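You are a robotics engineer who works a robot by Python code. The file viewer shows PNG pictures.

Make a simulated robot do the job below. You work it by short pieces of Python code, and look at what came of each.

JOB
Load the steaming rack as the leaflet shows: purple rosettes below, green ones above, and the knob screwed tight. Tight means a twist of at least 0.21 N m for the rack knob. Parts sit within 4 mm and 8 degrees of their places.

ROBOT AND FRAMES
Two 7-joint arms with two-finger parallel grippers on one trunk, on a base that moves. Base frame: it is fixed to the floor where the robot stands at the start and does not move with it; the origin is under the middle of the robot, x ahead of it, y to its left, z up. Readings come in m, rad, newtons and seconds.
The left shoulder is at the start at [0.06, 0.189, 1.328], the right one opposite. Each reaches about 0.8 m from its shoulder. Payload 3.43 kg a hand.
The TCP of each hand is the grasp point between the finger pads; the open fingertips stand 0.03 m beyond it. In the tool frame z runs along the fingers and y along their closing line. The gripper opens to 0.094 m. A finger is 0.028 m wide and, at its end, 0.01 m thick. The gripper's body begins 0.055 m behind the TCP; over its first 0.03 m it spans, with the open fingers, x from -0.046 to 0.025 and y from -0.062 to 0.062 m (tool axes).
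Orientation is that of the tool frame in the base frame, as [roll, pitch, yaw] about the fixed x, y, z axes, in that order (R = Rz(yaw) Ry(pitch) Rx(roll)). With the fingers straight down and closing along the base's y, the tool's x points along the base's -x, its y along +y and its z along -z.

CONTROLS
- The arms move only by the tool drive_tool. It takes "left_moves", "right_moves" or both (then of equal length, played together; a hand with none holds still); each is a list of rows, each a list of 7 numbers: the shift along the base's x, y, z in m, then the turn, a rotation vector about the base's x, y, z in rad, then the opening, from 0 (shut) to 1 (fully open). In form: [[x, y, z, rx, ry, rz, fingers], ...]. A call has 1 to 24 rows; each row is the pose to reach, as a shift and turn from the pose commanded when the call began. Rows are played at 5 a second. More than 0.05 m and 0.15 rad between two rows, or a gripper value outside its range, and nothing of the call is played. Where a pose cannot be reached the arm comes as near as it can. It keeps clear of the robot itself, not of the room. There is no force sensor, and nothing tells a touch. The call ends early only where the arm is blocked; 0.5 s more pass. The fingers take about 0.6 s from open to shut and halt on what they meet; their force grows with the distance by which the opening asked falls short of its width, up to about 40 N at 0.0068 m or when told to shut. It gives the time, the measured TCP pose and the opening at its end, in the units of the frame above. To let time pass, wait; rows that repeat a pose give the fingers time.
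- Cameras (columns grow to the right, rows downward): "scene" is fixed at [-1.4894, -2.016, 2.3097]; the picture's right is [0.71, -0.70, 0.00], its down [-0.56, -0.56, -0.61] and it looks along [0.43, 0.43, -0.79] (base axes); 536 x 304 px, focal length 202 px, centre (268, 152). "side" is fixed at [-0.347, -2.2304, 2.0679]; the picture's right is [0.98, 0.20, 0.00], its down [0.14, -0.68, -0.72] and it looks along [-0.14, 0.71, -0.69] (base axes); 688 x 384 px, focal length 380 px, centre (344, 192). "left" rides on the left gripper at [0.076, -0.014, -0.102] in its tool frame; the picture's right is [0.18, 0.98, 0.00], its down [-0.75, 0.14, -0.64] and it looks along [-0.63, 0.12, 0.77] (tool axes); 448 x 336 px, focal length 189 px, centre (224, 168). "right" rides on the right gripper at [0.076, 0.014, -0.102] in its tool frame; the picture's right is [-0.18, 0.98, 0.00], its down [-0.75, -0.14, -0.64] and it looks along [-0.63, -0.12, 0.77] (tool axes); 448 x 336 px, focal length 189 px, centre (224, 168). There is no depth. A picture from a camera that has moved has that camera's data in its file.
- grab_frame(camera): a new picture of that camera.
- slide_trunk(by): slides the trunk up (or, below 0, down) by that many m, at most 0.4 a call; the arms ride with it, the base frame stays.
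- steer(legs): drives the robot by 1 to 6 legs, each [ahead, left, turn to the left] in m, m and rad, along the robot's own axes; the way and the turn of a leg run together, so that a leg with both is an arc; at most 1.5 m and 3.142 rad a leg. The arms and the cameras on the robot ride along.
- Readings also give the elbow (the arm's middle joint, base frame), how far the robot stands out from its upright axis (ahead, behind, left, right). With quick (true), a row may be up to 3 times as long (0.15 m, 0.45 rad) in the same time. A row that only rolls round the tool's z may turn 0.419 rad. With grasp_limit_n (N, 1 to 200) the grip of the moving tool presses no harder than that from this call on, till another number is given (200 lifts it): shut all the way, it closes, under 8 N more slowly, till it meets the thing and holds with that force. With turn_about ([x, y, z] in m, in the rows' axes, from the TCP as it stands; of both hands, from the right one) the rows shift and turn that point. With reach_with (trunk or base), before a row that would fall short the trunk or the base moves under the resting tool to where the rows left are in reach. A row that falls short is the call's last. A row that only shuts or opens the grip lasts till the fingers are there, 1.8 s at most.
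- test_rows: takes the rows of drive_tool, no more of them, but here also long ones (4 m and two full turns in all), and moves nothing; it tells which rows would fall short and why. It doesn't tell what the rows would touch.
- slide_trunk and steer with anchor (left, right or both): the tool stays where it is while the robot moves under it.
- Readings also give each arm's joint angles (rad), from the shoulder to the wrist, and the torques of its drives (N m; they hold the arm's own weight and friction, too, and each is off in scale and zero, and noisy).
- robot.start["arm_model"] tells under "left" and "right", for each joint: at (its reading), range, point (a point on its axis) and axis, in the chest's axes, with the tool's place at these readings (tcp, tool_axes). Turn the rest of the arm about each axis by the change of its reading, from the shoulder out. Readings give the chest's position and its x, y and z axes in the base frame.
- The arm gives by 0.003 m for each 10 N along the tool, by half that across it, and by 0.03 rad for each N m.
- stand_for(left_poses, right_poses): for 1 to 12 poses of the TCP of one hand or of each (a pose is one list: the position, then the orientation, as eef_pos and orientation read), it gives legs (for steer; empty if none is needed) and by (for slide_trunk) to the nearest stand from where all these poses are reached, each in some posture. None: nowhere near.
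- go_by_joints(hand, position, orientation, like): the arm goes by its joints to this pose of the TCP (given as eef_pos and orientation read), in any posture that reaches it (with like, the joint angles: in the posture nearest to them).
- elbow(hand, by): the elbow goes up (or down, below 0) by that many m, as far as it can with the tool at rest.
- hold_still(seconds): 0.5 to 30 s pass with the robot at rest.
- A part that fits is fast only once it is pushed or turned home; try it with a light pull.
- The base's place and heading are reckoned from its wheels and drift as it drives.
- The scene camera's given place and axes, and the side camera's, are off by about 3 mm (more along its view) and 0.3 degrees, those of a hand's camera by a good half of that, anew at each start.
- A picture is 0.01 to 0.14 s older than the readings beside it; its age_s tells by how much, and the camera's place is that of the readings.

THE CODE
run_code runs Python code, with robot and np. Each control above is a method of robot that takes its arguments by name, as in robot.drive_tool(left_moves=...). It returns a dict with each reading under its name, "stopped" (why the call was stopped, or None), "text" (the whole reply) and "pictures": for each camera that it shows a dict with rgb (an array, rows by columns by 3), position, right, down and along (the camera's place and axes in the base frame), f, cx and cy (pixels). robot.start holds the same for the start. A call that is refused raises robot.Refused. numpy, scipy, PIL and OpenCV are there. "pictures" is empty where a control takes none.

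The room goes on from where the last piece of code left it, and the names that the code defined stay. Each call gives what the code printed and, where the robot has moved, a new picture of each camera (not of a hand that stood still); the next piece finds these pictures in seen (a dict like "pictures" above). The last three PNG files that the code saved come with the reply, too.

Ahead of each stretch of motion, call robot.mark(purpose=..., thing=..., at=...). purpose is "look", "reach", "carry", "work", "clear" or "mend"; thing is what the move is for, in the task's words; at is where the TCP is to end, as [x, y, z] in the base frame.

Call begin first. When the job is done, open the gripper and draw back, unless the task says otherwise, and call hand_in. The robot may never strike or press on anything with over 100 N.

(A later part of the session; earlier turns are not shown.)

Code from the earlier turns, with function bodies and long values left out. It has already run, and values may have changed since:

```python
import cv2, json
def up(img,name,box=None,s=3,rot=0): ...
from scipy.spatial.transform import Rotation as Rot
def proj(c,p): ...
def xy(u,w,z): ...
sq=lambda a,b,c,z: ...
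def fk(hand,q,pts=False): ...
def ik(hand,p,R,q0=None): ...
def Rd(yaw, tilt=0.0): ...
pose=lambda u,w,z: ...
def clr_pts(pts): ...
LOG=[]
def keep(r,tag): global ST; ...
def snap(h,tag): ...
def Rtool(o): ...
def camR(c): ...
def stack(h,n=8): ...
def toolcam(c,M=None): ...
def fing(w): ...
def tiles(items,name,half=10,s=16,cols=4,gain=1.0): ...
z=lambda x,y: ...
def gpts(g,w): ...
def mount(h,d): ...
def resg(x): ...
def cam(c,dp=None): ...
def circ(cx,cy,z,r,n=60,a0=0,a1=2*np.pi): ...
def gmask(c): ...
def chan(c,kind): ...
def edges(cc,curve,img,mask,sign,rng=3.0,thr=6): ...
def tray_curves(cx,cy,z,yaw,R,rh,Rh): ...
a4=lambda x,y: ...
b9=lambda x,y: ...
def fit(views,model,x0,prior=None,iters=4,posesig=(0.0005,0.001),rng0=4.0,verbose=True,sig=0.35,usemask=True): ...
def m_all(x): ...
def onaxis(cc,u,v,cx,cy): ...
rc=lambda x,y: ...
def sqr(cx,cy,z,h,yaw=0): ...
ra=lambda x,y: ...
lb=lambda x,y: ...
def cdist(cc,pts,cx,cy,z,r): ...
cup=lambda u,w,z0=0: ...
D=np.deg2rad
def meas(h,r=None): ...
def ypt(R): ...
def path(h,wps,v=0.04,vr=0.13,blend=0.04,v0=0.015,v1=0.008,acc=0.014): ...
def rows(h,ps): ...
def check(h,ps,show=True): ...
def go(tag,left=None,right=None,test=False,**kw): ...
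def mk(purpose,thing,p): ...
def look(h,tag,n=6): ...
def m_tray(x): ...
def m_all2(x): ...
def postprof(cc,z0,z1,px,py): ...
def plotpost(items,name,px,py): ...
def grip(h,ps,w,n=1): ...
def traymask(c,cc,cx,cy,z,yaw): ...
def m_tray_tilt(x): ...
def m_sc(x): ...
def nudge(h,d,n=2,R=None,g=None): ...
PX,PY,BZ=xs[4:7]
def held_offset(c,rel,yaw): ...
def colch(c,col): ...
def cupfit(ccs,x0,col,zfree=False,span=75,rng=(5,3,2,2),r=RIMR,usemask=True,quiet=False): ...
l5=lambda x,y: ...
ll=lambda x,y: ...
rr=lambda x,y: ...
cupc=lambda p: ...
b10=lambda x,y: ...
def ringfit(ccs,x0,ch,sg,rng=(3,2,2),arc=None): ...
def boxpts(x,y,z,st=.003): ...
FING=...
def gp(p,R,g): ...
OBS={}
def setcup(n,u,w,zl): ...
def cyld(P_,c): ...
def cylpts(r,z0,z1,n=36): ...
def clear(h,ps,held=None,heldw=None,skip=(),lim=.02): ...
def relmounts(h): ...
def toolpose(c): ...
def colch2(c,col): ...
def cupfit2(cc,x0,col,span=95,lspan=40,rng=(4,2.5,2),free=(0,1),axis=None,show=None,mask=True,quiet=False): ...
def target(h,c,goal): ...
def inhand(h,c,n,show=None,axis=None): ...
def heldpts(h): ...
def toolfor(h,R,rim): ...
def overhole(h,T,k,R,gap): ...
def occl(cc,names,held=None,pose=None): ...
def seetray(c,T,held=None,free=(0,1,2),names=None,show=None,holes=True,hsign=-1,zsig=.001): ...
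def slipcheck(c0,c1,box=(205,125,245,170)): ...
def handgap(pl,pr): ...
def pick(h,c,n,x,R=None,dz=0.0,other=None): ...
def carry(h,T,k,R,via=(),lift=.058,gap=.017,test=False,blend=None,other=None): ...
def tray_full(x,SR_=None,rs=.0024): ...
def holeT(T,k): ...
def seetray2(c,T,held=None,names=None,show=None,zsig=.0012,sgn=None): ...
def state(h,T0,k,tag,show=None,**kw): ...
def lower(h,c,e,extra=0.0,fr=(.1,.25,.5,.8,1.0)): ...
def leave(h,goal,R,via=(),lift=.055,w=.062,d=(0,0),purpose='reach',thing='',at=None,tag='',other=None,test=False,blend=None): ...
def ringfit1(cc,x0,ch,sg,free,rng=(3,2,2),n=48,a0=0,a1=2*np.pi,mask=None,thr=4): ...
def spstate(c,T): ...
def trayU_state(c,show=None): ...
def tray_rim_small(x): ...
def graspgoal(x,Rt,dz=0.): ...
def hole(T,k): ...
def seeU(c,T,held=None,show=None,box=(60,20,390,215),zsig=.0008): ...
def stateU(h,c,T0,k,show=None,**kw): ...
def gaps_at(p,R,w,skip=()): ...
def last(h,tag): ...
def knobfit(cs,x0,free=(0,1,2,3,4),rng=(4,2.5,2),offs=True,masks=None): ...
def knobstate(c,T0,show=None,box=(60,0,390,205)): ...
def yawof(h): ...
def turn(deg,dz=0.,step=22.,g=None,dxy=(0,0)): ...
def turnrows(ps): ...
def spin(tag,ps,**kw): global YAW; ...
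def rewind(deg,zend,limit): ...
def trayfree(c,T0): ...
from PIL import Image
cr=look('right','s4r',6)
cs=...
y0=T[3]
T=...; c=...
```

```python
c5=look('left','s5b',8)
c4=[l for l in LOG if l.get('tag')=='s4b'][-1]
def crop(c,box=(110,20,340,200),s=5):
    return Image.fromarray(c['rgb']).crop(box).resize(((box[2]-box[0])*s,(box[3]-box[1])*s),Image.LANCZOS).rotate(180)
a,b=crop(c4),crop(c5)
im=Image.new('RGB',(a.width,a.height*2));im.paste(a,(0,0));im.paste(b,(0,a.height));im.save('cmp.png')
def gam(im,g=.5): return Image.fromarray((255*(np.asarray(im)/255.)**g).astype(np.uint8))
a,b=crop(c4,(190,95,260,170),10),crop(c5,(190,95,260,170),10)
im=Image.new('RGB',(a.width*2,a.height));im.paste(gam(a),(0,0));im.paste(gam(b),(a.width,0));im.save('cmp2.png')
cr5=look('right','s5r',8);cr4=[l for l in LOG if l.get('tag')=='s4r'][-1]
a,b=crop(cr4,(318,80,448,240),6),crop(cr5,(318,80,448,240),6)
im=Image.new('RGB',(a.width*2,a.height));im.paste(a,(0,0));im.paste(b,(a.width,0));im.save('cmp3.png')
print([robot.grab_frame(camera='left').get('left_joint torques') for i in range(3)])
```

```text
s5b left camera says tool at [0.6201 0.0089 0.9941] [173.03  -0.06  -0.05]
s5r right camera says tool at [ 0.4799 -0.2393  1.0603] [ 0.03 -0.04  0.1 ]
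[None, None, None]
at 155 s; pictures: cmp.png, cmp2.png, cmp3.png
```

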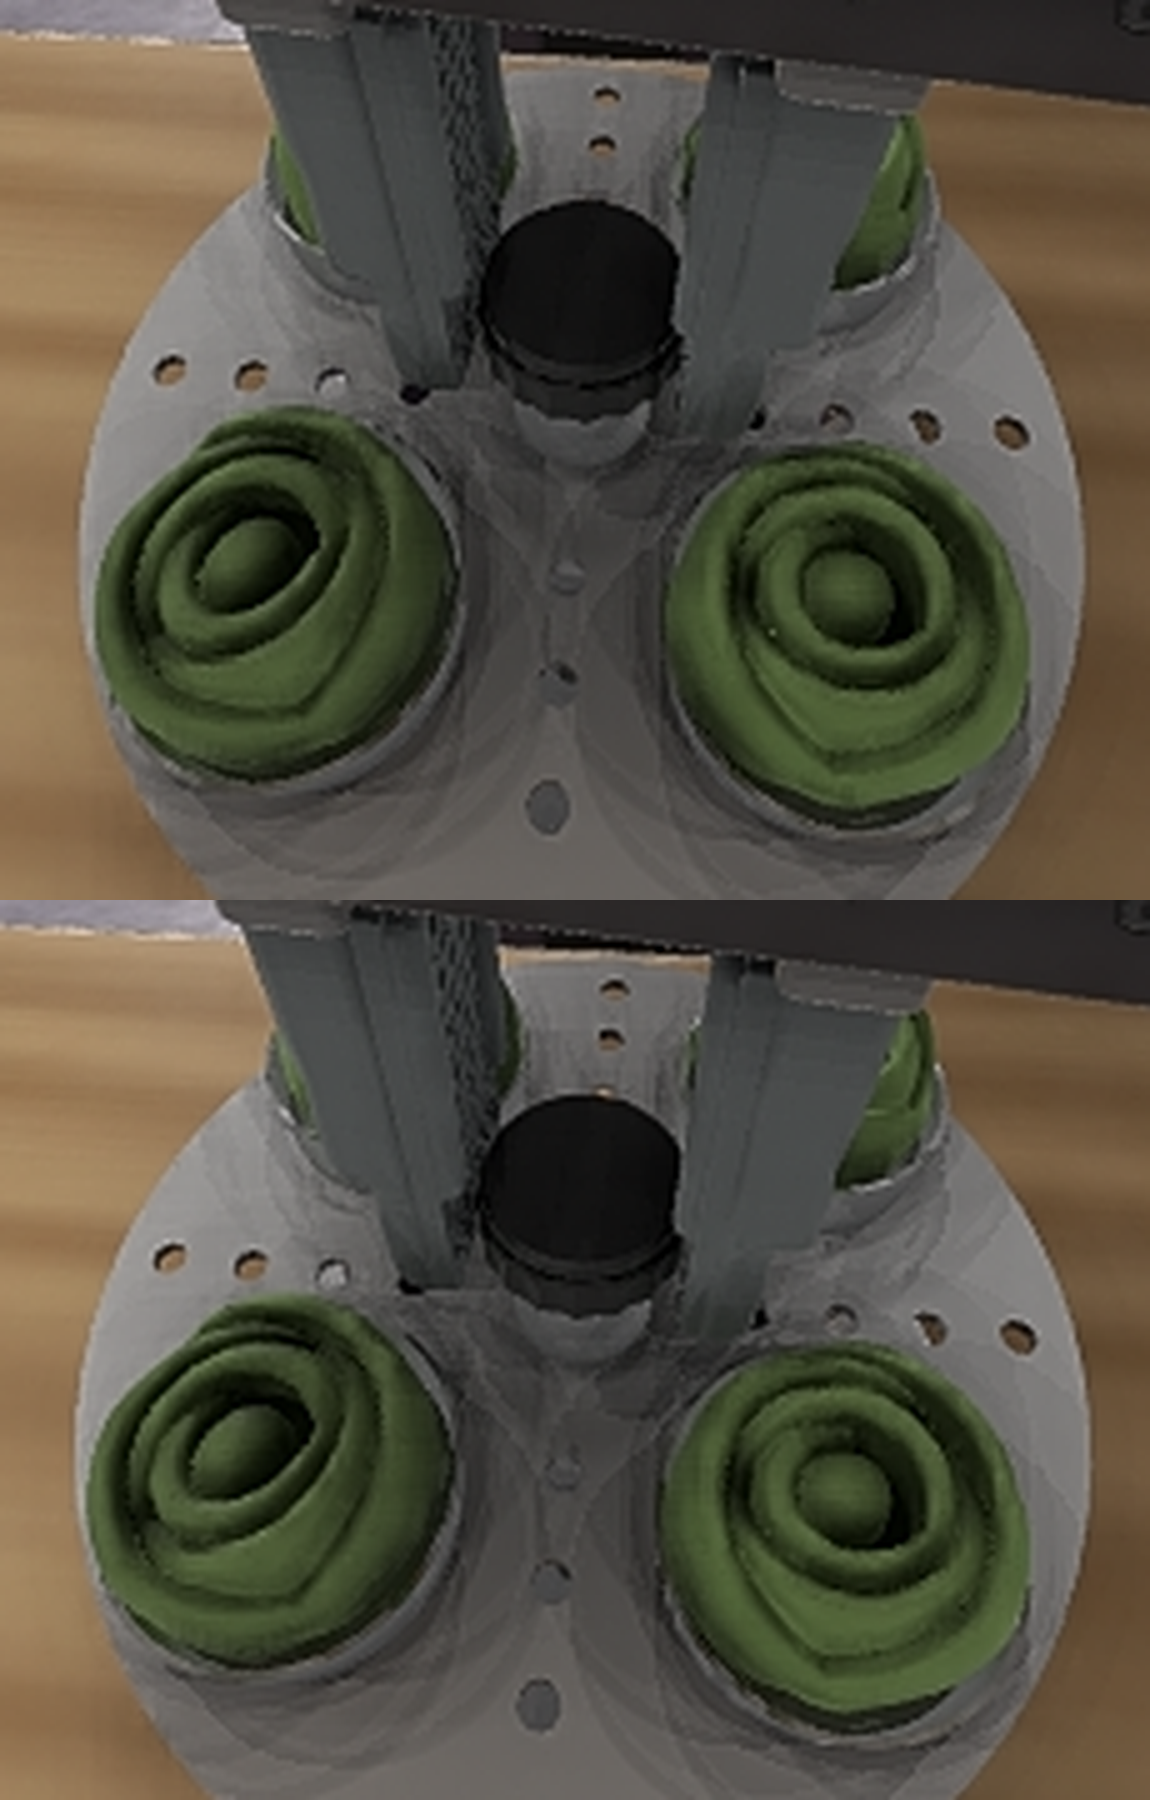

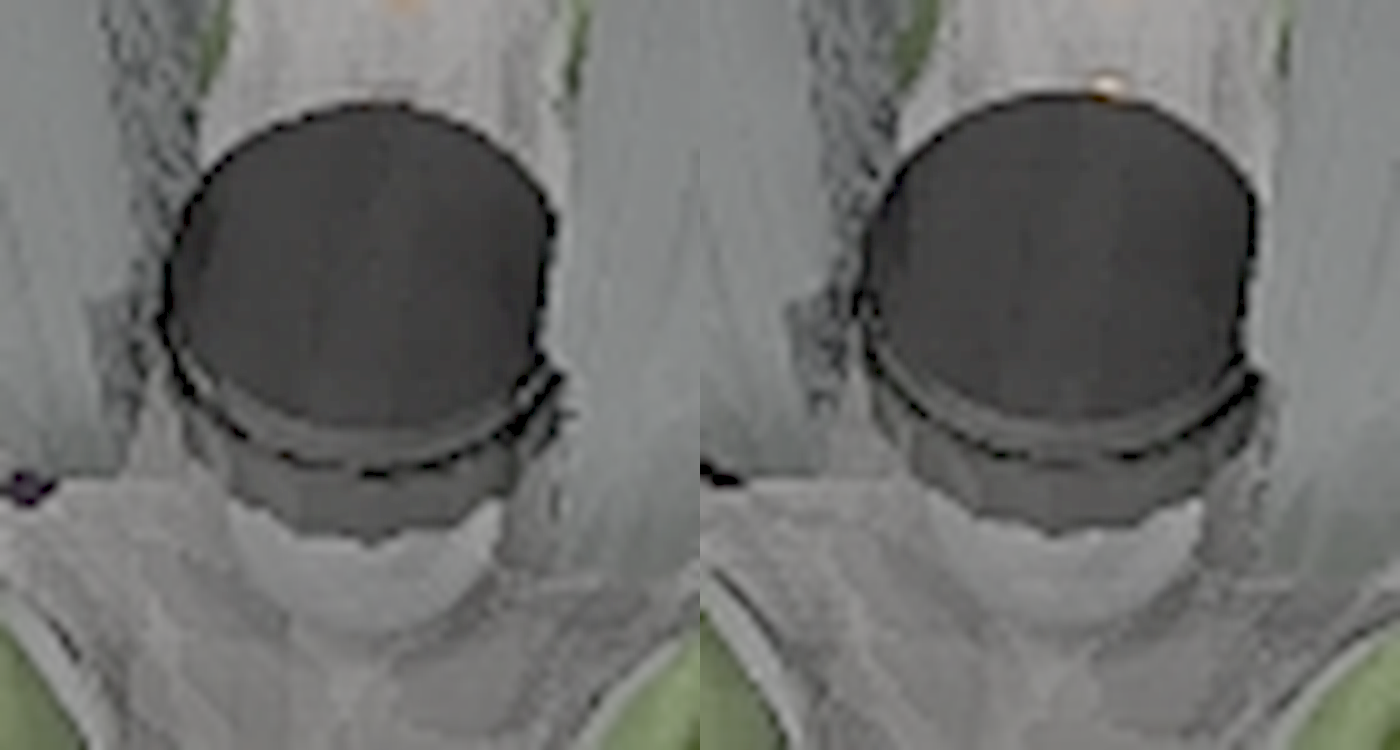

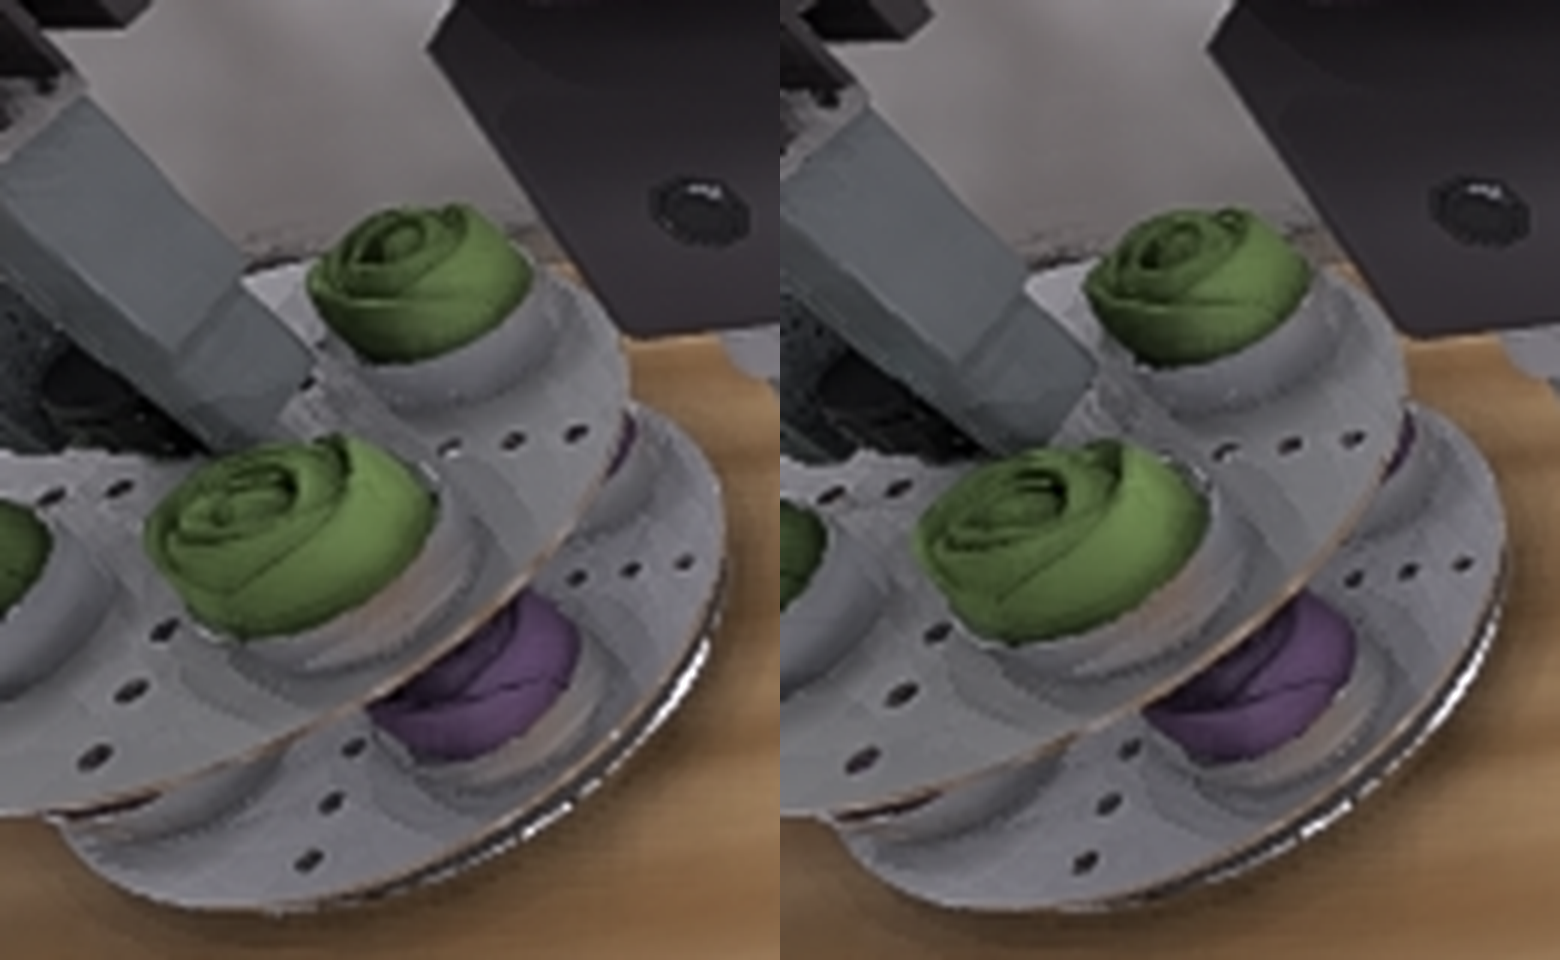

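```python
def rect(c,z,half=.09,n=540,ctr=None):
    cc=cam(c);ctr=(PX,PY) if ctr is None else ctr
    t=np.linspace(half,-half,n);U,W=np.meshgrid(ctr[0]+t,ctr[1]+t,indexing='ij')
    q=proj(cc,np.stack([U,W,np.full_like(U,z)],-1))-.5
    return cv2.remap(c['rgb'],q[...,0].astype(np.float32),q[...,1].astype(np.float32),cv2.INTER_CUBIC)
ids=[70,73,77,83,92]
for i in ids: print(i,LOG[i]['tag'],toolpose(LOG[i])[0],ypt(toolpose(LOG[i])[1]).round(1))
ims=[rect(LOG[i],.972,half=.075,n=500) for i in ids]
ims=[(255*(a/255.)**.7).astype(np.uint8) for a in ims]
Image.fromarray(np.vstack([np.hstack(ims[:3]),np.hstack(ims[3:]+[ims[0]*0])])).save('rect.png')
print(FING.min(0),FING.max(0));print(np.unique(FING[:,1:].round(4),axis=0))
```

```text
70 turn2 [0.6207 0.0096 0.9999] [173.1   0.4   0. ]
73 turn4 [0.6198 0.0092 0.9982] [172.8   0.3  -0. ]
77 turn5_2 [0.6218 0.0091 0.9966] [172.8   0.2   0.1]
83 turn6_4 [0.6206 0.0089 0.9956] [173.    0.2  -0.3]
92 s5b [0.6201 0.0089 0.9941] [173.   -0.1  -0.1]
[-0.014  0.    -0.055] [0.014 0.024 0.03 ]
[[ 0.     -0.055 ]
 [ 0.     -0.0521]
 [ 0.     -0.0492]
 [ 0.     -0.0462]
 [ 0.     -0.0433]
 [ 0.     -0.0404]
 [ 0.     -0.0375]
 [ 0.     -0.0346]
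 [ 0.     -0.0317]
 [ 0.     -0.0288]
 [ 0.     -0.0258]
 [ 0.     -0.0229]
 [ 0.     -0.02  ]
 [ 0.     -0.0172]
 [ 0.     -0.0144]
 [ 0.     -0.0116]
 [ 0.     -0.0088]
 [ 0.     -0.006 ]
 [ 0.     -0.0032]
 [ 0.     -0.0004]
 [ 0.      0.0024]
 [ 0.      0.0052]
 [ 0.      0.008 ]
 [ 0.      0.0107]
 [ 0.      0.0135]
 [ 0.      0.0162]
 [ 0.      0.019 ]
 [ 0.      0.0217]
 [ 0.      0.0245]
 [ 0.      0.0272]
 [ 0.      0.03  ]
 [ 0.0025  0.008 ]
 [ 0.0025  0.0107]
 [ 0.0025  0.0135]
 [ 0.0025  0.0162]
 [ 0.0025  0.019 ]
 [ 0.0025  0.0217]
 [ 0.0025  0.0245]
 [ 0.0025  0.0272]
 [ 0.0025  0.03  ]
 [ 0.003  -0.055 ]
 [ 0.003  -0.0521]
 [ 0.003  -0.0492]
 [ 0.003  -0.0462]
 [ 0.003  -0.0433]
 [ 0.003  -0.0404]
 [ 0.003  -0.0375]
 [ 0.003  -0.0346]
 [ 0.003  -0.0317]
 [ 0.003  -0.0288]
 [ 0.003  -0.0258]
 [ 0.003  -0.0229]
 [ 0.003  -0.02  ]
 [ 0.003  -0.0172]
 [ 0.003  -0.0144]
 [ 0.003  -0.0116]
 [ 0.003  -0.0088]
 [ 0.003  -0.006 ]
 [ 0.003  -0.0032]
 [ 0.003  -0.0004]
 [ 0.003   0.0024]
 [ 0.003   0.0052]
 [ 0.003   0.008 ]
 [ 0.005   0.008 ]
 [ 0.005   0.0107]
 [ 0.005   0.0135]
 [ 0.005   0.0162]
 [ 0.005   0.019 ]
 [ 0.005   0.0217]
 [ 0.005   0.0245]
 [ 0.005   0.0272]
 [ 0.005   0.03  ]
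 [ 0.006  -0.055 ]
 [ 0.006  -0.0521]
 [ 0.006  -0.0492]
 [ 0.006  -0.0462]
 [ 0.006  -0.0433]
 [ 0.006  -0.0404]
 [ 0.006  -0.0375]
 [ 0.006  -0.0346]
 [ 0.006  -0.0317]
 [ 0.006  -0.0288]
 [ 0.006  -0.0258]
 [ 0.006  -0.0229]
 [ 0.006  -0.02  ]
 [ 0.006  -0.0172]
 [ 0.006  -0.0144]
 [ 0.006  -0.0116]
 [ 0.006  -0.0088]
 [ 0.006  -0.006 ]
 [ 0.006  -0.0032]
 [ 0.006  -0.0004]
 [ 0.006   0.0024]
 [ 0.006   0.0052]
 [ 0.006   0.008 ]
 [ 0.0075  0.008 ]
 [ 0.0075  0.0107]
 [ 0.0075  0.0135]
 [ 0.0075  0.0162]
 [ 0.0075  0.019 ]
 [ 0.0075  0.0217]
 [ 0.0075  0.0245]
 [ 0.0075  0.0272]
 [ 0.0075  0.03  ]
 [ 0.009  -0.055 ]
 [ 0.009  -0.0521]
 [ 0.009  -0.0492]
 [ 0.009  -0.0462]
 [ 0.009  -0.0433]
 [ 0.009  -0.0404]
 [ 0.009  -0.0375]
 [ 0.009  -0.0346]
 [ 0.009  -0.0317]
 [ 0.009  -0.0288]
 [ 0.009  -0.0258]
 [ 0.009  -0.0229]
 [ 0.009  -0.02  ]
 [ 0.009  -0.0172]
 [ 0.009  -0.0144]
 [ 0.009  -0.0116]
 [ 0.009  -0.0088]
 [ 0.009  -0.006 ]
 [ 0.009  -0.0032]
 [ 0.009  -0.0004]
 [ 0.009   0.0024]
 [ 0.009   0.0052]
 [ 0.009   0.008 ]
 [ 0.01    0.008 ]
 [ 0.01    0.0107]
 [ 0.01    0.0135]
 [ 0.01    0.0162]
 [ 0.01    0.019 ]
 [ 0.01    0.0217]
 [ 0.01    0.0245]
 [ 0.01    0.0272]
 [ 0.01    0.03  ]
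 [ 0.012  -0.055 ]
 [ 0.012  -0.0521]
 [ 0.012  -0.0492]
 [ 0.012  -0.0462]
 [ 0.012  -0.0433]
 [ 0.012  -0.0404]
 [ 0.012  -0.0375]
 [ 0.012  -0.0346]
 [ 0.012  -0.0317]
 [ 0.012  -0.0288]
 [ 0.012  -0.0258]
 [ 0.012  -0.0229]
 [ 0.012  -0.02  ]
 [ 0.012  -0.0172]
 [ 0.012  -0.0144]
 [ 0.012  -0.0116]
 [ 0.012  -0.0088]
 [ 0.012  -0.006 ]
 [ 0.012  -0.0032]
 [ 0.012  -0.0004]
 [ 0.012   0.0024]
 [ 0.012   0.0052]
 [ 0.012   0.008 ]
 [ 0.015  -0.055 ]
 [ 0.015  -0.0521]
 [ 0.015  -0.0492]
 [ 0.015  -0.0462]
 [ 0.015  -0.0433]
 [ 0.015  -0.0404]
 [ 0.015  -0.0375]
 [ 0.015  -0.0346]
 [ 0.015  -0.0317]
 [ 0.015  -0.0288]
 [ 0.015  -0.0258]
 [ 0.015  -0.0229]
 [ 0.015  -0.02  ]
 [ 0.015  -0.0172]
 [ 0.015  -0.0144]
 [ 0.015  -0.0116]
 [ 0.015  -0.0088]
 [ 0.015  -0.006 ]
 [ 0.015  -0.0032]
 [ 0.015  -0.0004]
 [ 0.015   0.0024]
 [ 0.015   0.0052]
 [ 0.015   0.008 ]
 [ 0.018  -0.055 ]
 [ 0.018  -0.0521]
 [ 0.018  -0.0492]
 [ 0.018  -0.0462]
 [ 0.018  -0.0433]
 [ 0.018  -0.0404]
 [ 0.018  -0.0375]
 [ 0.018  -0.0346]
 [ 0.018  -0.0317]
 [ 0.018  -0.0288]
 [ 0.018  -0.0258]
 [ 0.018  -0.0229]
 [ 0.018  -0.02  ]
 [ 0.018  -0.0172]
 [ 0.018  -0.0144]
 [ 0.018  -0.0116]
 [ 0.018  -0.0088]
 [ 0.018  -0.006 ]
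 [ 0.018  -0.0032]
 [ 0.018  -0.0004]
 [ 0.018   0.0024]
 [ 0.018   0.0052]
 [ 0.018   0.008 ]
 [ 0.021  -0.055 ]
 [ 0.021  -0.0521]
 [ 0.021  -0.0492]
 [ 0.021  -0.0462]
 [ 0.021  -0.0433]
 [ 0.021  -0.0404]
 [ 0.021  -0.0375]
 [ 0.021  -0.0346]
 [ 0.021  -0.0317]
 [ 0.021  -0.0288]
 [ 0.021  -0.0258]
 [ 0.021  -0.0229]
 [ 0.021  -0.02  ]
 [ 0.024  -0.055 ]
 [ 0.024  -0.0521]
 [ 0.024  -0.0492]
 [ 0.024  -0.0462]
 [ 0.024  -0.0433]
 [ 0.024  -0.0404]
 [ 0.024  -0.0375]
 [ 0.024  -0.0346]
 [ 0.024  -0.0317]
 [ 0.024  -0.0288]
 [ 0.024  -0.0258]
 [ 0.024  -0.0229]
 [ 0.024  -0.02  ]]
at 155 s; pictures: rect.png
```

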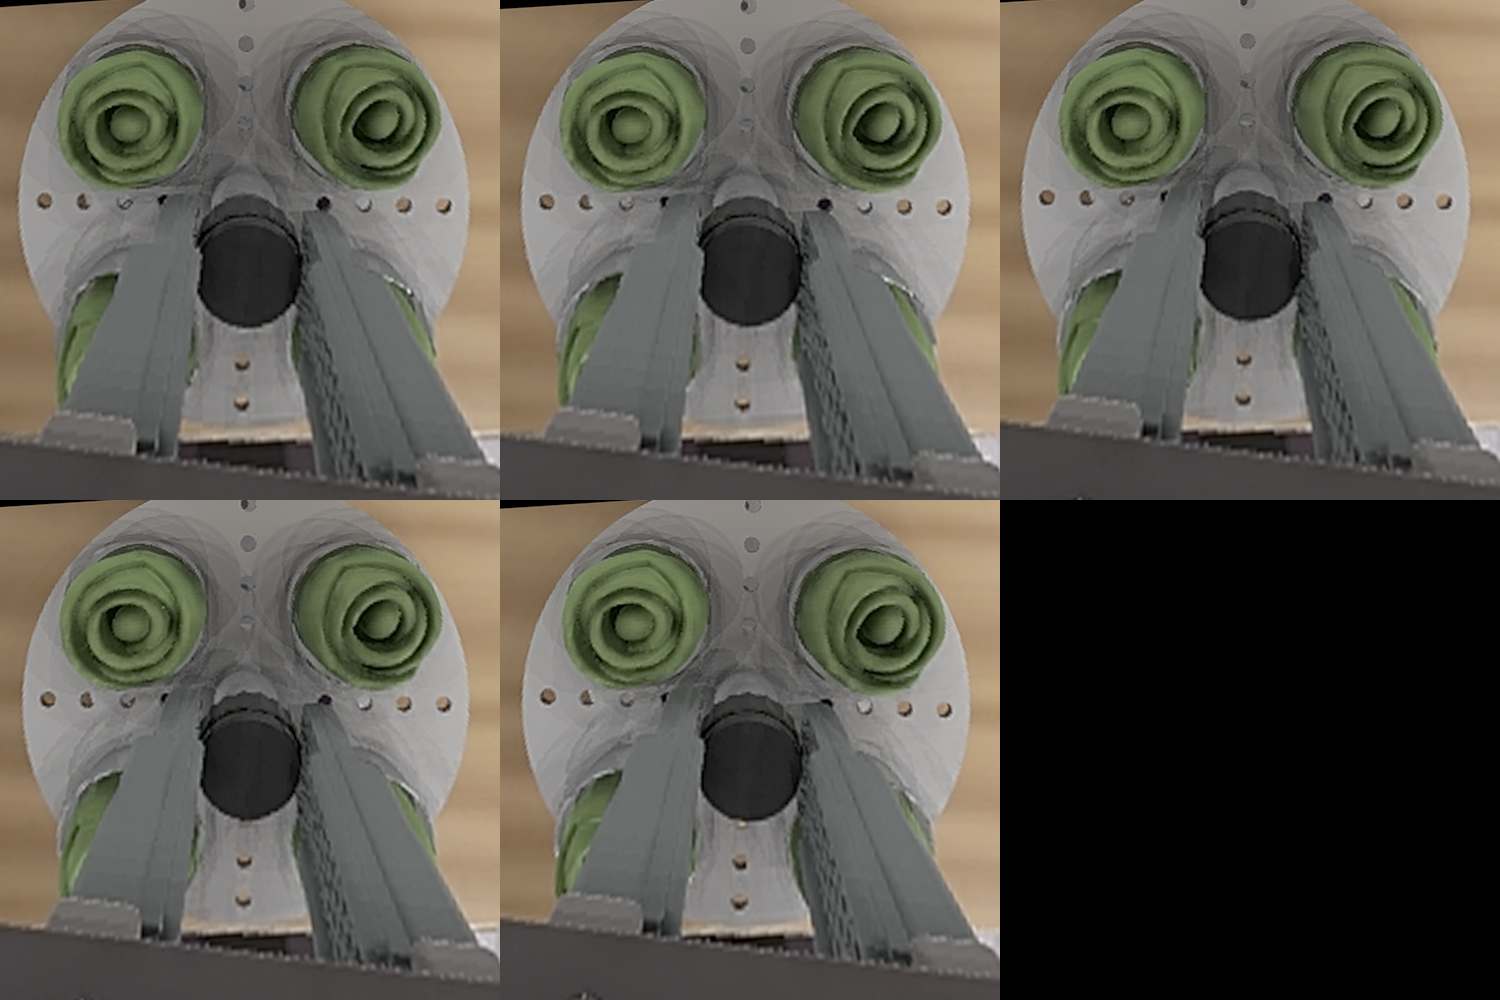

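```python
def rosrot(ca,cb,ctr,z=.973):
    a=rect(ca,z,.022,160,ctr).astype(np.float32)[...,1];b=rect(cb,z,.022,160,ctr).astype(np.float32)[...,1]
    hp=lambda x:cv2.GaussianBlur(x,(0,0),1.5)-cv2.GaussianBlur(x,(0,0),9)
    a,b=hp(a),hp(b);yy,xx=np.mgrid[:160,:160];m=(np.hypot(xx-80,yy-80)<62).astype(np.uint8)
    W=np.eye(2,3,dtype=np.float32)
    try: cc,W=cv2.findTransformECC(a,b,W,cv2.MOTION_EUCLIDEAN,(3,200,1e-6),m,3)
    except Exception as e: return None
    ctrs=W@[80,80,1]-[80,80]
    return round(-np.rad2deg(np.arctan2(W[1,0],W[0,0])),1),(ctrs*.275).round(1),round(cc,2)
C={n:OBS[n][0][:2] for n in('uFL','uFR','uNL','uNR')}
for i,j in((70,73),(73,77),(77,83),(83,92)):
    print(i,j,[rosrot(LOG[i],LOG[j],C[n]) for n in('uFL','uFR')])
for i,j in((78,86),(79,87),(80,88),(81,89),(82,90)):
    print(LOG[i]['tag'],LOG[j]['tag'],[(n,rosrot(LOG[i],LOG[j],C[n])) for n in C])
# knob's top edge on the far side (against the light tray), and its flutes' lower edge
from scipy.ndimage import map_coordinates
def knobz(c,T,r=.0152):
    cc=cam(c);p,R=toolpose(c);d=-R[:2,0];a0=np.arctan2(d[1],d[0]);g=c['rgb'].astype(float).mean(-1)
    ax=T[:3]+Rot.from_rotvec([T[4],T[5],0]).as_matrix()@[0,0,.02];out=[]
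    for da in D(np.arange(-40,41,8)):
        hs=np.linspace(.028,.048,201);P_=np.c_[np.full(201,ax[0]+r*np.cos(a0+da)),np.full(201,ax[1]+r*np.sin(a0+da)),T[2]+hs]
        q=proj(cc,P_)-.5;v=map_coordinates(g,[q[:,1],q[:,0]],order=1);lo,hi=np.median(v[:25]),np.median(v[-25:])
        k=np.where(v>(lo+hi)/2)[0];out.append(hs[k[0]] if len(k) else np.nan)
    return np.nanmedian(out)*1e3
for i in (69,70,71,72,73,74,75,76,77,78,79,80,81,82,83,86,87,88,89,90,92):
    import io,contextlib
    with contextlib.redirect_stdout(io.StringIO()): Ti=trayfree(LOG[i],T)
    print(i,LOG[i]['tag'],'yaw %.0f'%ypt(toolpose(LOG[i])[1])[0],'tool above %.2f'%((toolpose(LOG[i])[0][2]-Ti[2])*1e3),'knob top above tray %.2f'%knobz(LOG[i],Ti),'tray yaw %.2f'%np.rad2deg(Ti[3]))
```

```text
70 73 [(np.float32(-0.3), array([0.6, 0.5]), 0.98), (np.float32(0.2), array([0.3, 0.6]), 0.98)]
73 77 [(np.float32(0.6), array([-0.1, -1. ]), 0.97), (np.float32(-0.8), array([ 0.2, -1.3]), 0.98)]
77 83 [(np.float32(0.2), array([0.2, 0.5]), 0.98), (np.float32(0.8), array([-0.1,  0.6]), 0.99)]
83 92 [(np.float32(-1.8), array([ 0.9, -0.3]), 0.98), None]
regrip3 s5_0 [('uFL', (np.float32(0.2), array([-0.4,  0.1]), 0.98)), ('uFR', (np.float32(0.1), array([-0.6,  0.2]), 0.99)), ('uNL', (np.float32(0.2), array([-0.5, -0. ]), 0.95)), ('uNR', (np.float32(-0.8), array([-0.5,  0.2]), 0.96))]
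turn6_0 s5_1 [('uFL', (np.float32(-0.3), array([0.4, 0.8]), 0.92)), ('uFR', (np.float32(-0.0), array([-0.3,  0.5]), 0.98)), ('uNL', (np.float32(0.3), array([0.1, 0.7]), 0.93)), ('uNR', (np.float32(0.2), array([-0.4,  0.5]), 0.99))]
turn6_1 s5_2 [('uFL', (np.float32(-0.2), array([-0.4,  0.9]), 0.81)), ('uFR', (np.float32(-0.7), array([-1.2,  0.5]), 0.92)), ('uNL', (np.float32(0.3), array([-1.3,  0.4]), 0.96)), ('uNR', (np.float32(0.0), array([-1.4,  0.6]), 0.98))]
turn6_2 s5_3 [('uFL', (np.float32(-0.1), array([0.3, 0.6]), 0.94)), ('uFR', (np.float32(-0.5), array([-0.5,  1.7]), 0.82)), ('uNL', (np.float32(-0.3), array([-0.5,  0.3]), 0.98)), ('uNR', (np.float32(0.1), array([-1. ,  0.9]), 0.96))]
turn6_3 s5_4 [('uFL', (np.float32(-0.8), array([ 0.7, -0.4]), 0.97)), ('uFR', (np.float32(-1.2), array([1.1, 0.5]), 0.9)), ('uNL', (np.float32(-1.2), array([-0.4, -0.2]), 0.98)), ('uNR', (np.float32(0.9), array([-0.4,  0.6]), 0.84))]
69 turn1 yaw 18 tool above 60.80 knob top above tray 41.30 tray yaw -0.71
70 turn2 yaw 173 tool above 60.10 knob top above tray 41.70 tray yaw -0.72
71 regrip1 yaw 138 tool above 60.55 knob top above tray 28.00 tray yaw -0.72
72 turn3 yaw -27 tool above 59.99 knob top above tray 40.90 tray yaw -0.65
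73 turn4 yaw 173 tool above 58.86 knob top above tray 40.50 tray yaw -0.87
74 regrip2 yaw 138 tool above 58.27 knob top above tray 31.50 tray yaw -0.62
75 turn5_0 yaw 28 tool above 57.90 knob top above tray 39.10 tray yaw -0.61
76 turn5_1 yaw -82 tool above 57.48 knob top above tray 39.90 tray yaw -0.77
77 turn5_2 yaw 173 tool above 56.86 knob top above tray 39.90 tray yaw -0.70
78 regrip3 yaw 138 tool above 57.46 knob top above tray 28.00 tray yaw -0.78
79 turn6_0 yaw 73 tool above 57.46 knob top above tray 39.90 tray yaw -0.61
80 turn6_1 yaw 8 tool above 57.20 knob top above tray 38.90 tray yaw -0.66
81 turn6_2 yaw -57 tool above 56.71 knob top above tray 28.00 tray yaw -0.83
82 turn6_3 yaw -122 tool above 56.61 knob top above tray 28.00 tray yaw -0.71
83 turn6_4 yaw 173 tool above 56.18 knob top above tray 38.90 tray yaw -0.79
86 s5_0 yaw 138 tool above 57.57 knob top above tray 28.00 tray yaw -0.81
87 s5_1 yaw 73 tool above 57.50 knob top above tray 38.80 tray yaw -0.68
88 s5_2 yaw 8 tool above 55.83 knob top above tray 38.30 tray yaw -0.85
89 s5_3 yaw -57 tool above 54.51 knob top above tray 28.00 tray yaw -1.27
90 s5_4 yaw -122 tool above 55.13 knob top above tray 28.00 tray yaw -1.53
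92 s5b yaw 173 tool above 54.06 knob top above tray 38.70 tray yaw -2.02
at 155 s; pictures: none, as the robot has not moved
```

```python
def strip(ids,box=(195,95,255,150),s=7):
    return np.hstack([np.asarray(gam(crop(LOG[i],box,s),.45)) for i in ids])
r1=strip([78,79,80]);r2=strip([81,82,84]);r3=strip([86,87,88]);r4=strip([89,90,92])
Image.fromarray(np.vstack([r1,r2,r3,r4])).save('fl.png')
print([(LOG[i]['tag'],LOG[i]['w']) for i in range(69,93) if LOG[i]['hand']=='left'])
a=rect(LOG[85],.8785,.1,700);b=rect(LOG[93],.8785,.1,700);Image.fromarray(np.hstack([a,b])).save('low.png')
```

```text
[('turn1', 0.0312), ('turn2', 0.0312), ('regrip1', 0.0309), ('turn3', 0.0309), ('turn4', 0.0306), ('regrip2', 0.0304), ('turn5_0', 0.0303), ('turn5_1', 0.0303), ('turn5_2', 0.0307), ('regrip3', 0.0313), ('turn6_0', 0.0313), ('turn6_1', 0.0313), ('turn6_2', 0.0313), ('turn6_3', 0.0313), ('turn6_4', 0.0313), ('s4b', 0.0313), ('s5_0', 0.0314), ('s5_1', 0.0313), ('s5_2', 0.0308), ('s5_3', 0.0309), ('s5_4', 0.031), ('s5_5', 0.0312), ('s5b', 0.0312)]
at 155 s; pictures: fl.png, low.png
```

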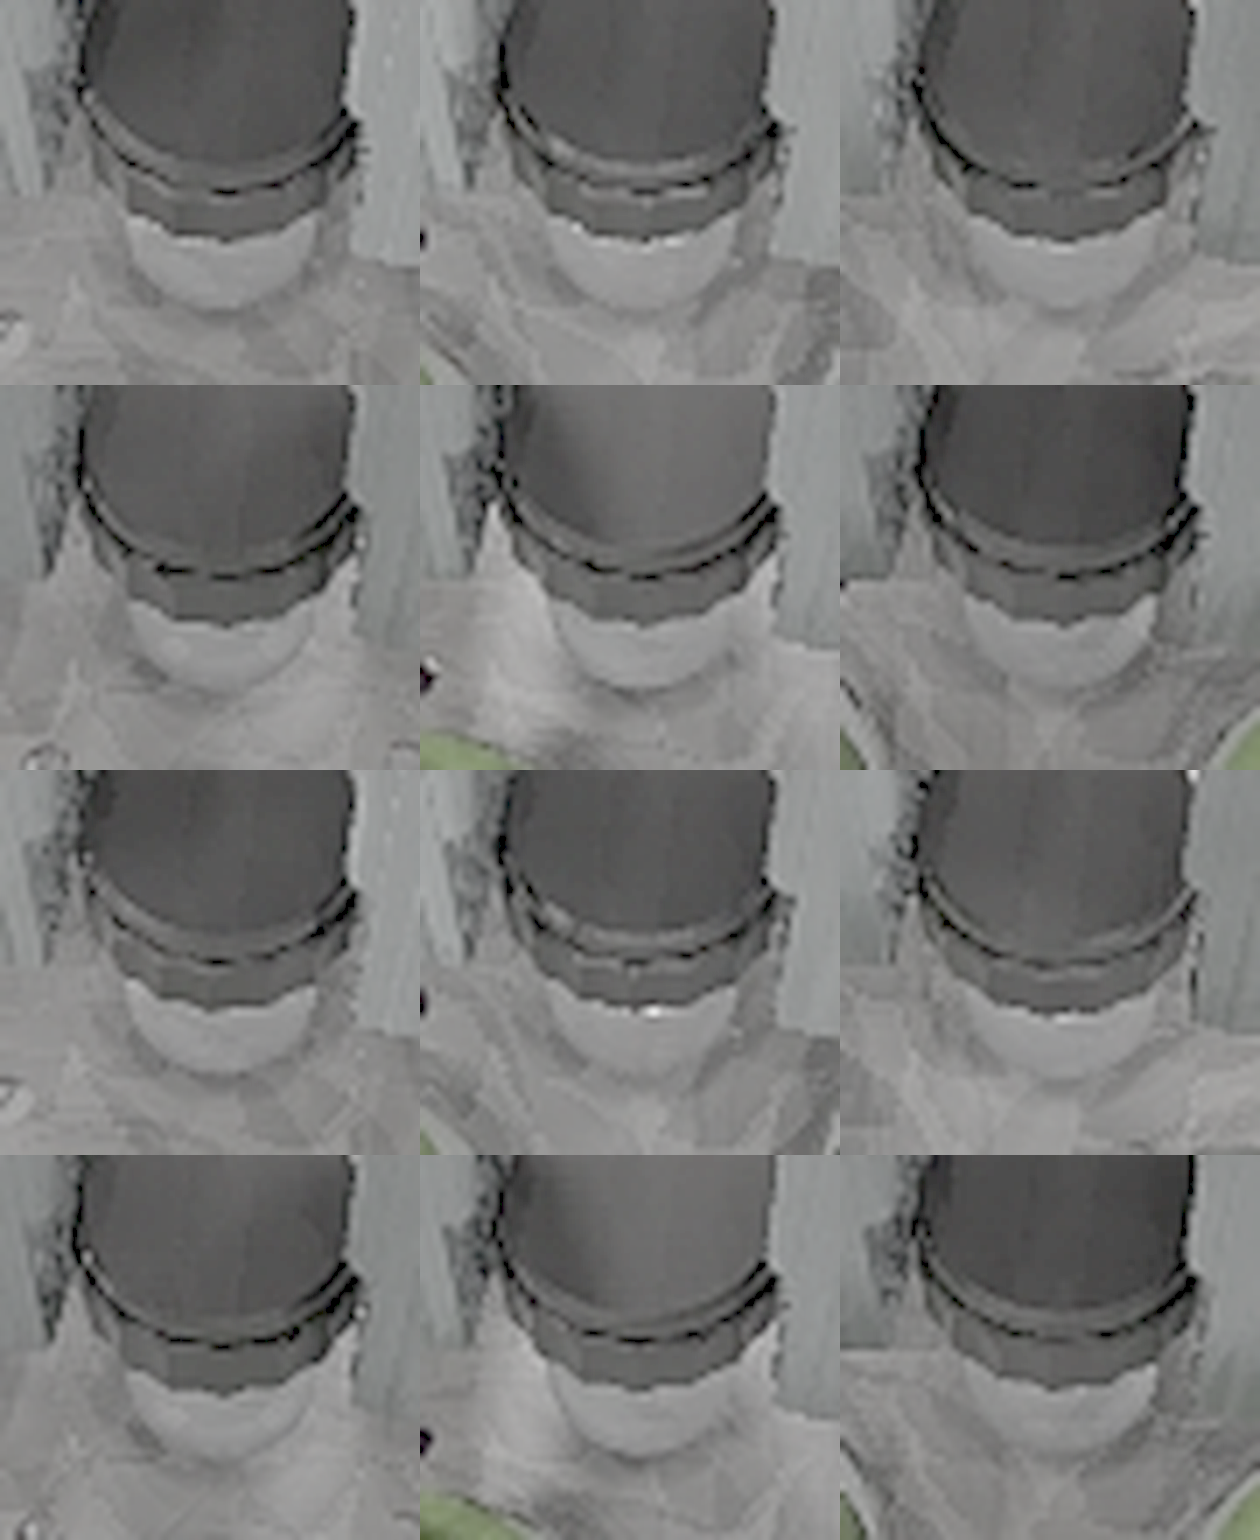

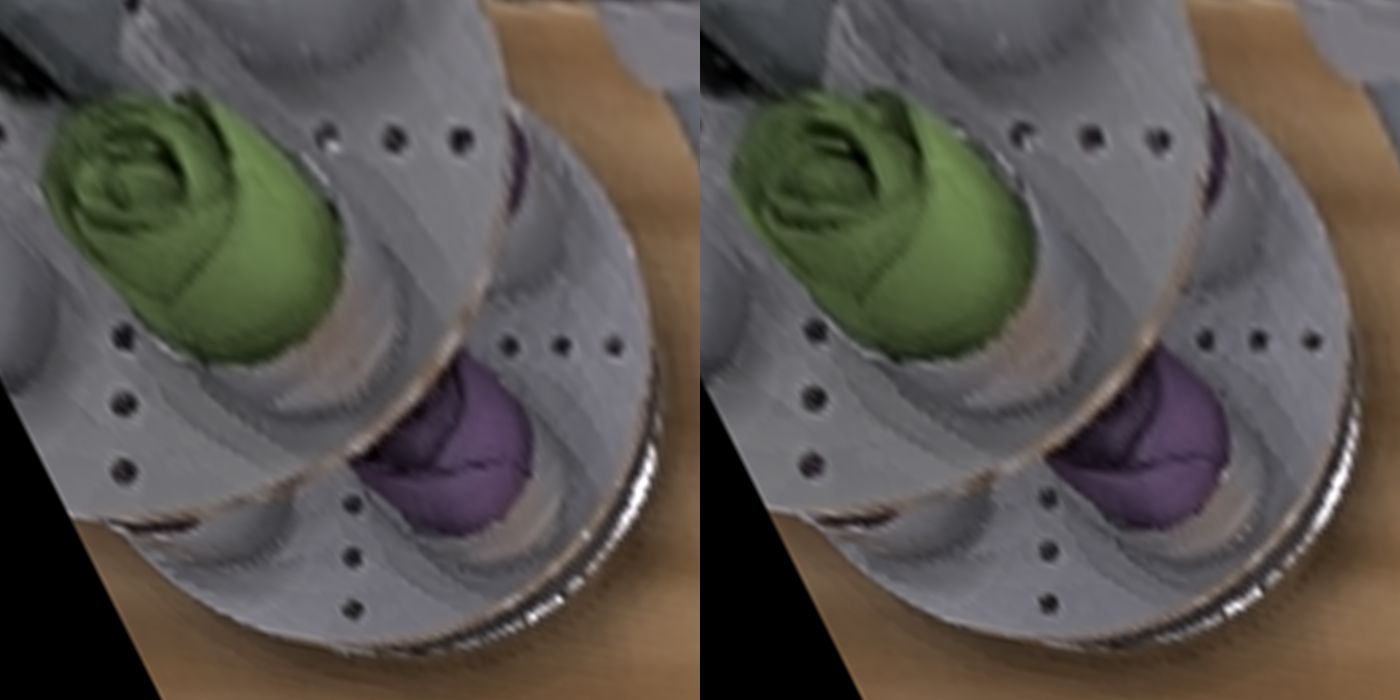

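```python
def edgeprof(c,x0=210,x1=240,y0=108,y1=124):
    g=c['rgb'].astype(float).mean(-1);xs=np.arange(x0,x1,.25);ys=np.arange(y0,y1,.05);out=[]
    for x in xs:
        v=map_coordinates(g,[ys,np.full_like(ys,x)],order=3);k=np.where(v<62)[0];out.append(ys[k[0]] if len(k) else np.nan)
    return xs,np.array(out)
im=np.full((1000,1400,3),255,np.uint8)
for n,i in enumerate([78,79,80,81,82,84,86,87,88,89,90,92]):
    xs,e=edgeprof(LOG[i]);ok=np.isfinite(e)&(xs>213)&(xs<237);pf=np.polyfit(xs[ok],e[ok],2);res=e-np.polyval(pf,xs)
    pts=np.c_[(xs[ok]-210)*40+150,40+n*80+res[ok]*50].astype(np.int32);cv2.polylines(im,[pts],False,(200,0,0) if i<85 else (0,0,200),2)
    cv2.putText(im,LOG[i]['tag'],(5,45+n*80),0,.8,(0,0,0),2)
    print(LOG[i]['tag'],'apex x %.2f y %.2f'%(-pf[1]/2/pf[0],np.polyval(pf,-pf[1]/2/pf[0])))
Image.fromarray(im).save('ph.png')
def rosrot2(ca,cb,ctr,z=.973):
    a=rect(ca,z,.024,160,ctr).astype(np.float32)[...,1];b=rect(cb,z,.024,160,ctr).astype(np.float32)[...,1]
    hp=lambda x:cv2.GaussianBlur(x,(0,0),1.5)-cv2.GaussianBlur(x,(0,0),9)
    a,b=hp(a),hp(b);best=(-1,)
    for an in np.arange(-20,20.1,1):
        t=cv2.warpAffine(a,cv2.getRotationMatrix2D((80,80),an,1),(160,160))[35:125,35:125]
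        m=cv2.matchTemplate(b,t,cv2.TM_CCOEFF_NORMED);k=np.unravel_index(m.argmax(),m.shape)
        if m.max()>best[0]: best=(round(float(m.max()),2),an,((k[1]-35)*.3,(k[0]-35)*.3))
    return best
print([(n,rosrot2(LOG[84],LOG[92],C[n])) for n in('uFL','uFR')])
print([(n,rosrot2(LOG[85],LOG[93],C[n])) for n in('uNR','uFR')])
```

```text
regrip3 apex x 223.92 y 115.90
turn6_0 apex x 222.80 y 116.08
turn6_1 apex x 222.42 y 115.78
turn6_2 apex x 222.92 y 114.83
turn6_3 apex x 232.05 y 115.48
s4b apex x 224.15 y 113.72
s5_0 apex x 223.85 y 115.42
s5_1 apex x 222.24 y 115.60
s5_2 apex x 222.26 y 115.44
s5_3 apex x 223.19 y 114.64
s5_4 apex x 233.46 y 114.68
s5b apex x 223.99 y 113.08
[('uFL', (0.98, np.float64(-1.0), (np.float64(0.8999999999999999), np.float64(-0.3)))), ('uFR', (0.97, np.float64(-1.0), (np.float64(0.8999999999999999), np.float64(1.5))))]
[('uNR', (0.83, np.float64(-1.0), (np.float64(-1.7999999999999998), np.float64(-0.8999999999999999)))), ('uFR', (0.83, np.float64(4.0), (np.float64(-0.3), np.float64(-0.6))))]
at 155 s; pictures: ph.png
```

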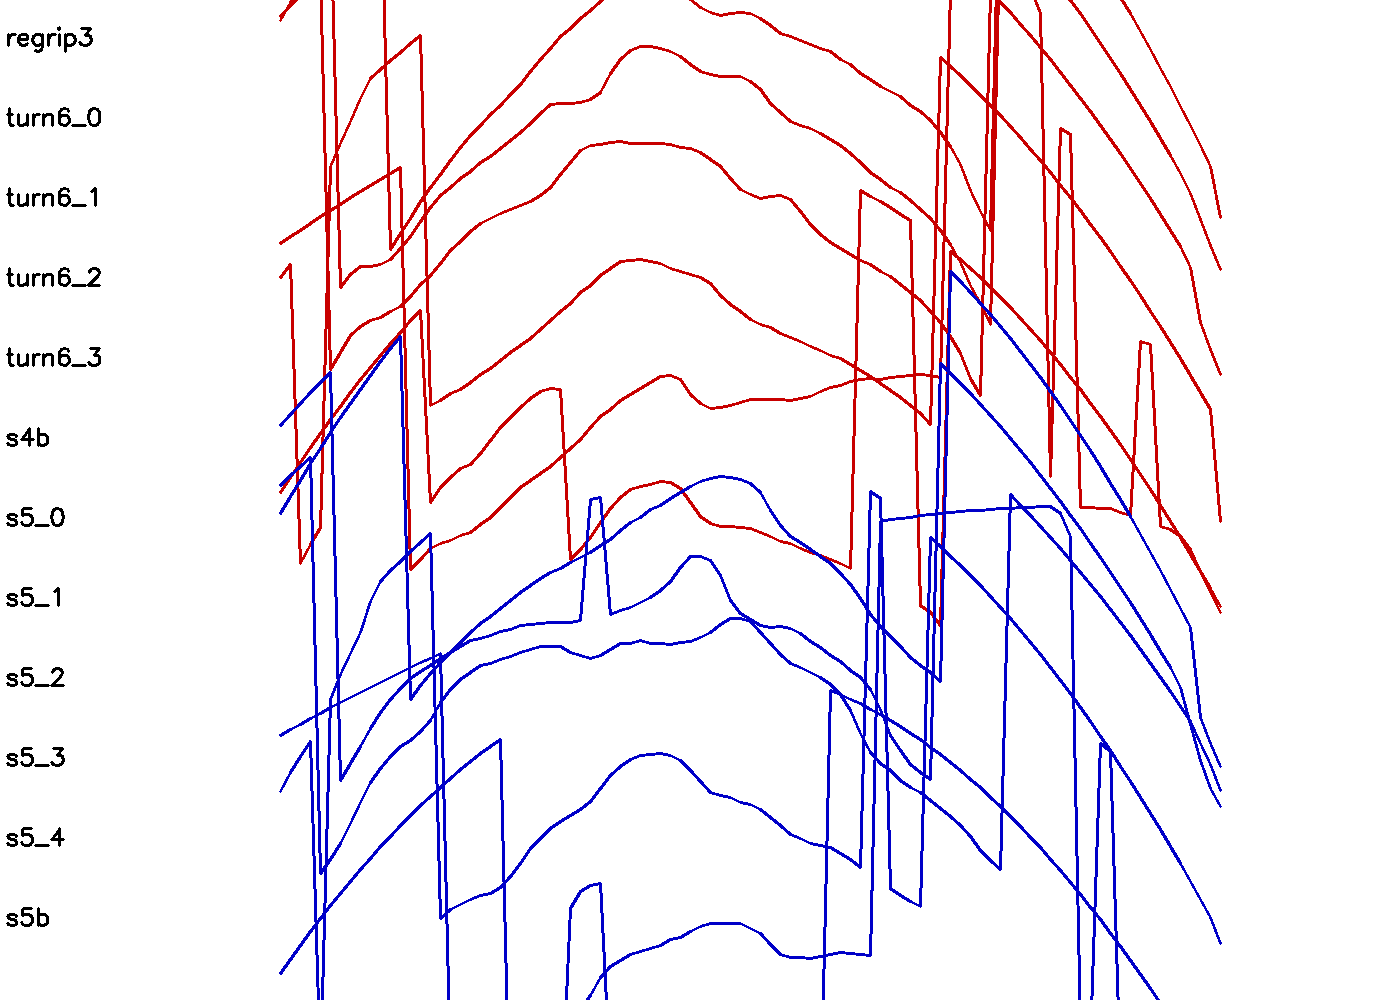

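```python
def unwrap(c,r=.0152,n=560):
    cc=cam(c);p,R=toolpose(c);top=p+R@np.array([-.0005,.0003,.0175])
    an=D(np.linspace(-70,70,n));hs=np.linspace(.004,-.022,110)
    H,AN=np.meshgrid(hs,an,indexing='ij')
    P_=top+(np.stack([r*np.cos(AN),r*np.sin(AN),-H],-1))@R.T
    q=proj(cc,P_)-.5;return cv2.remap(c['rgb'].astype(np.float32).mean(-1),q[...,0].astype(np.float32),q[...,1].astype(np.float32),cv2.INTER_CUBIC)
cols=[]
for ids in ([78,79,80,81,82,84],[86,87,88,89,90,92]):
    L=[]
    for i in ids:
        u=(255*np.clip(unwrap(LOG[i])/130,0,1)**.7).astype(np.uint8);u=np.repeat(u[...,None],3,-1).copy()
        cv2.putText(u,LOG[i]['tag'],(3,15),0,.5,(255,255,0),1);u[-8:,280]=(255,0,0);L.append(u)
    cols.append(np.vstack(L))
Image.fromarray(np.hstack(cols)).resize((1680,990),Image.LANCZOS).save('un.png')
```

```text
at 155 s; pictures: un.png
```

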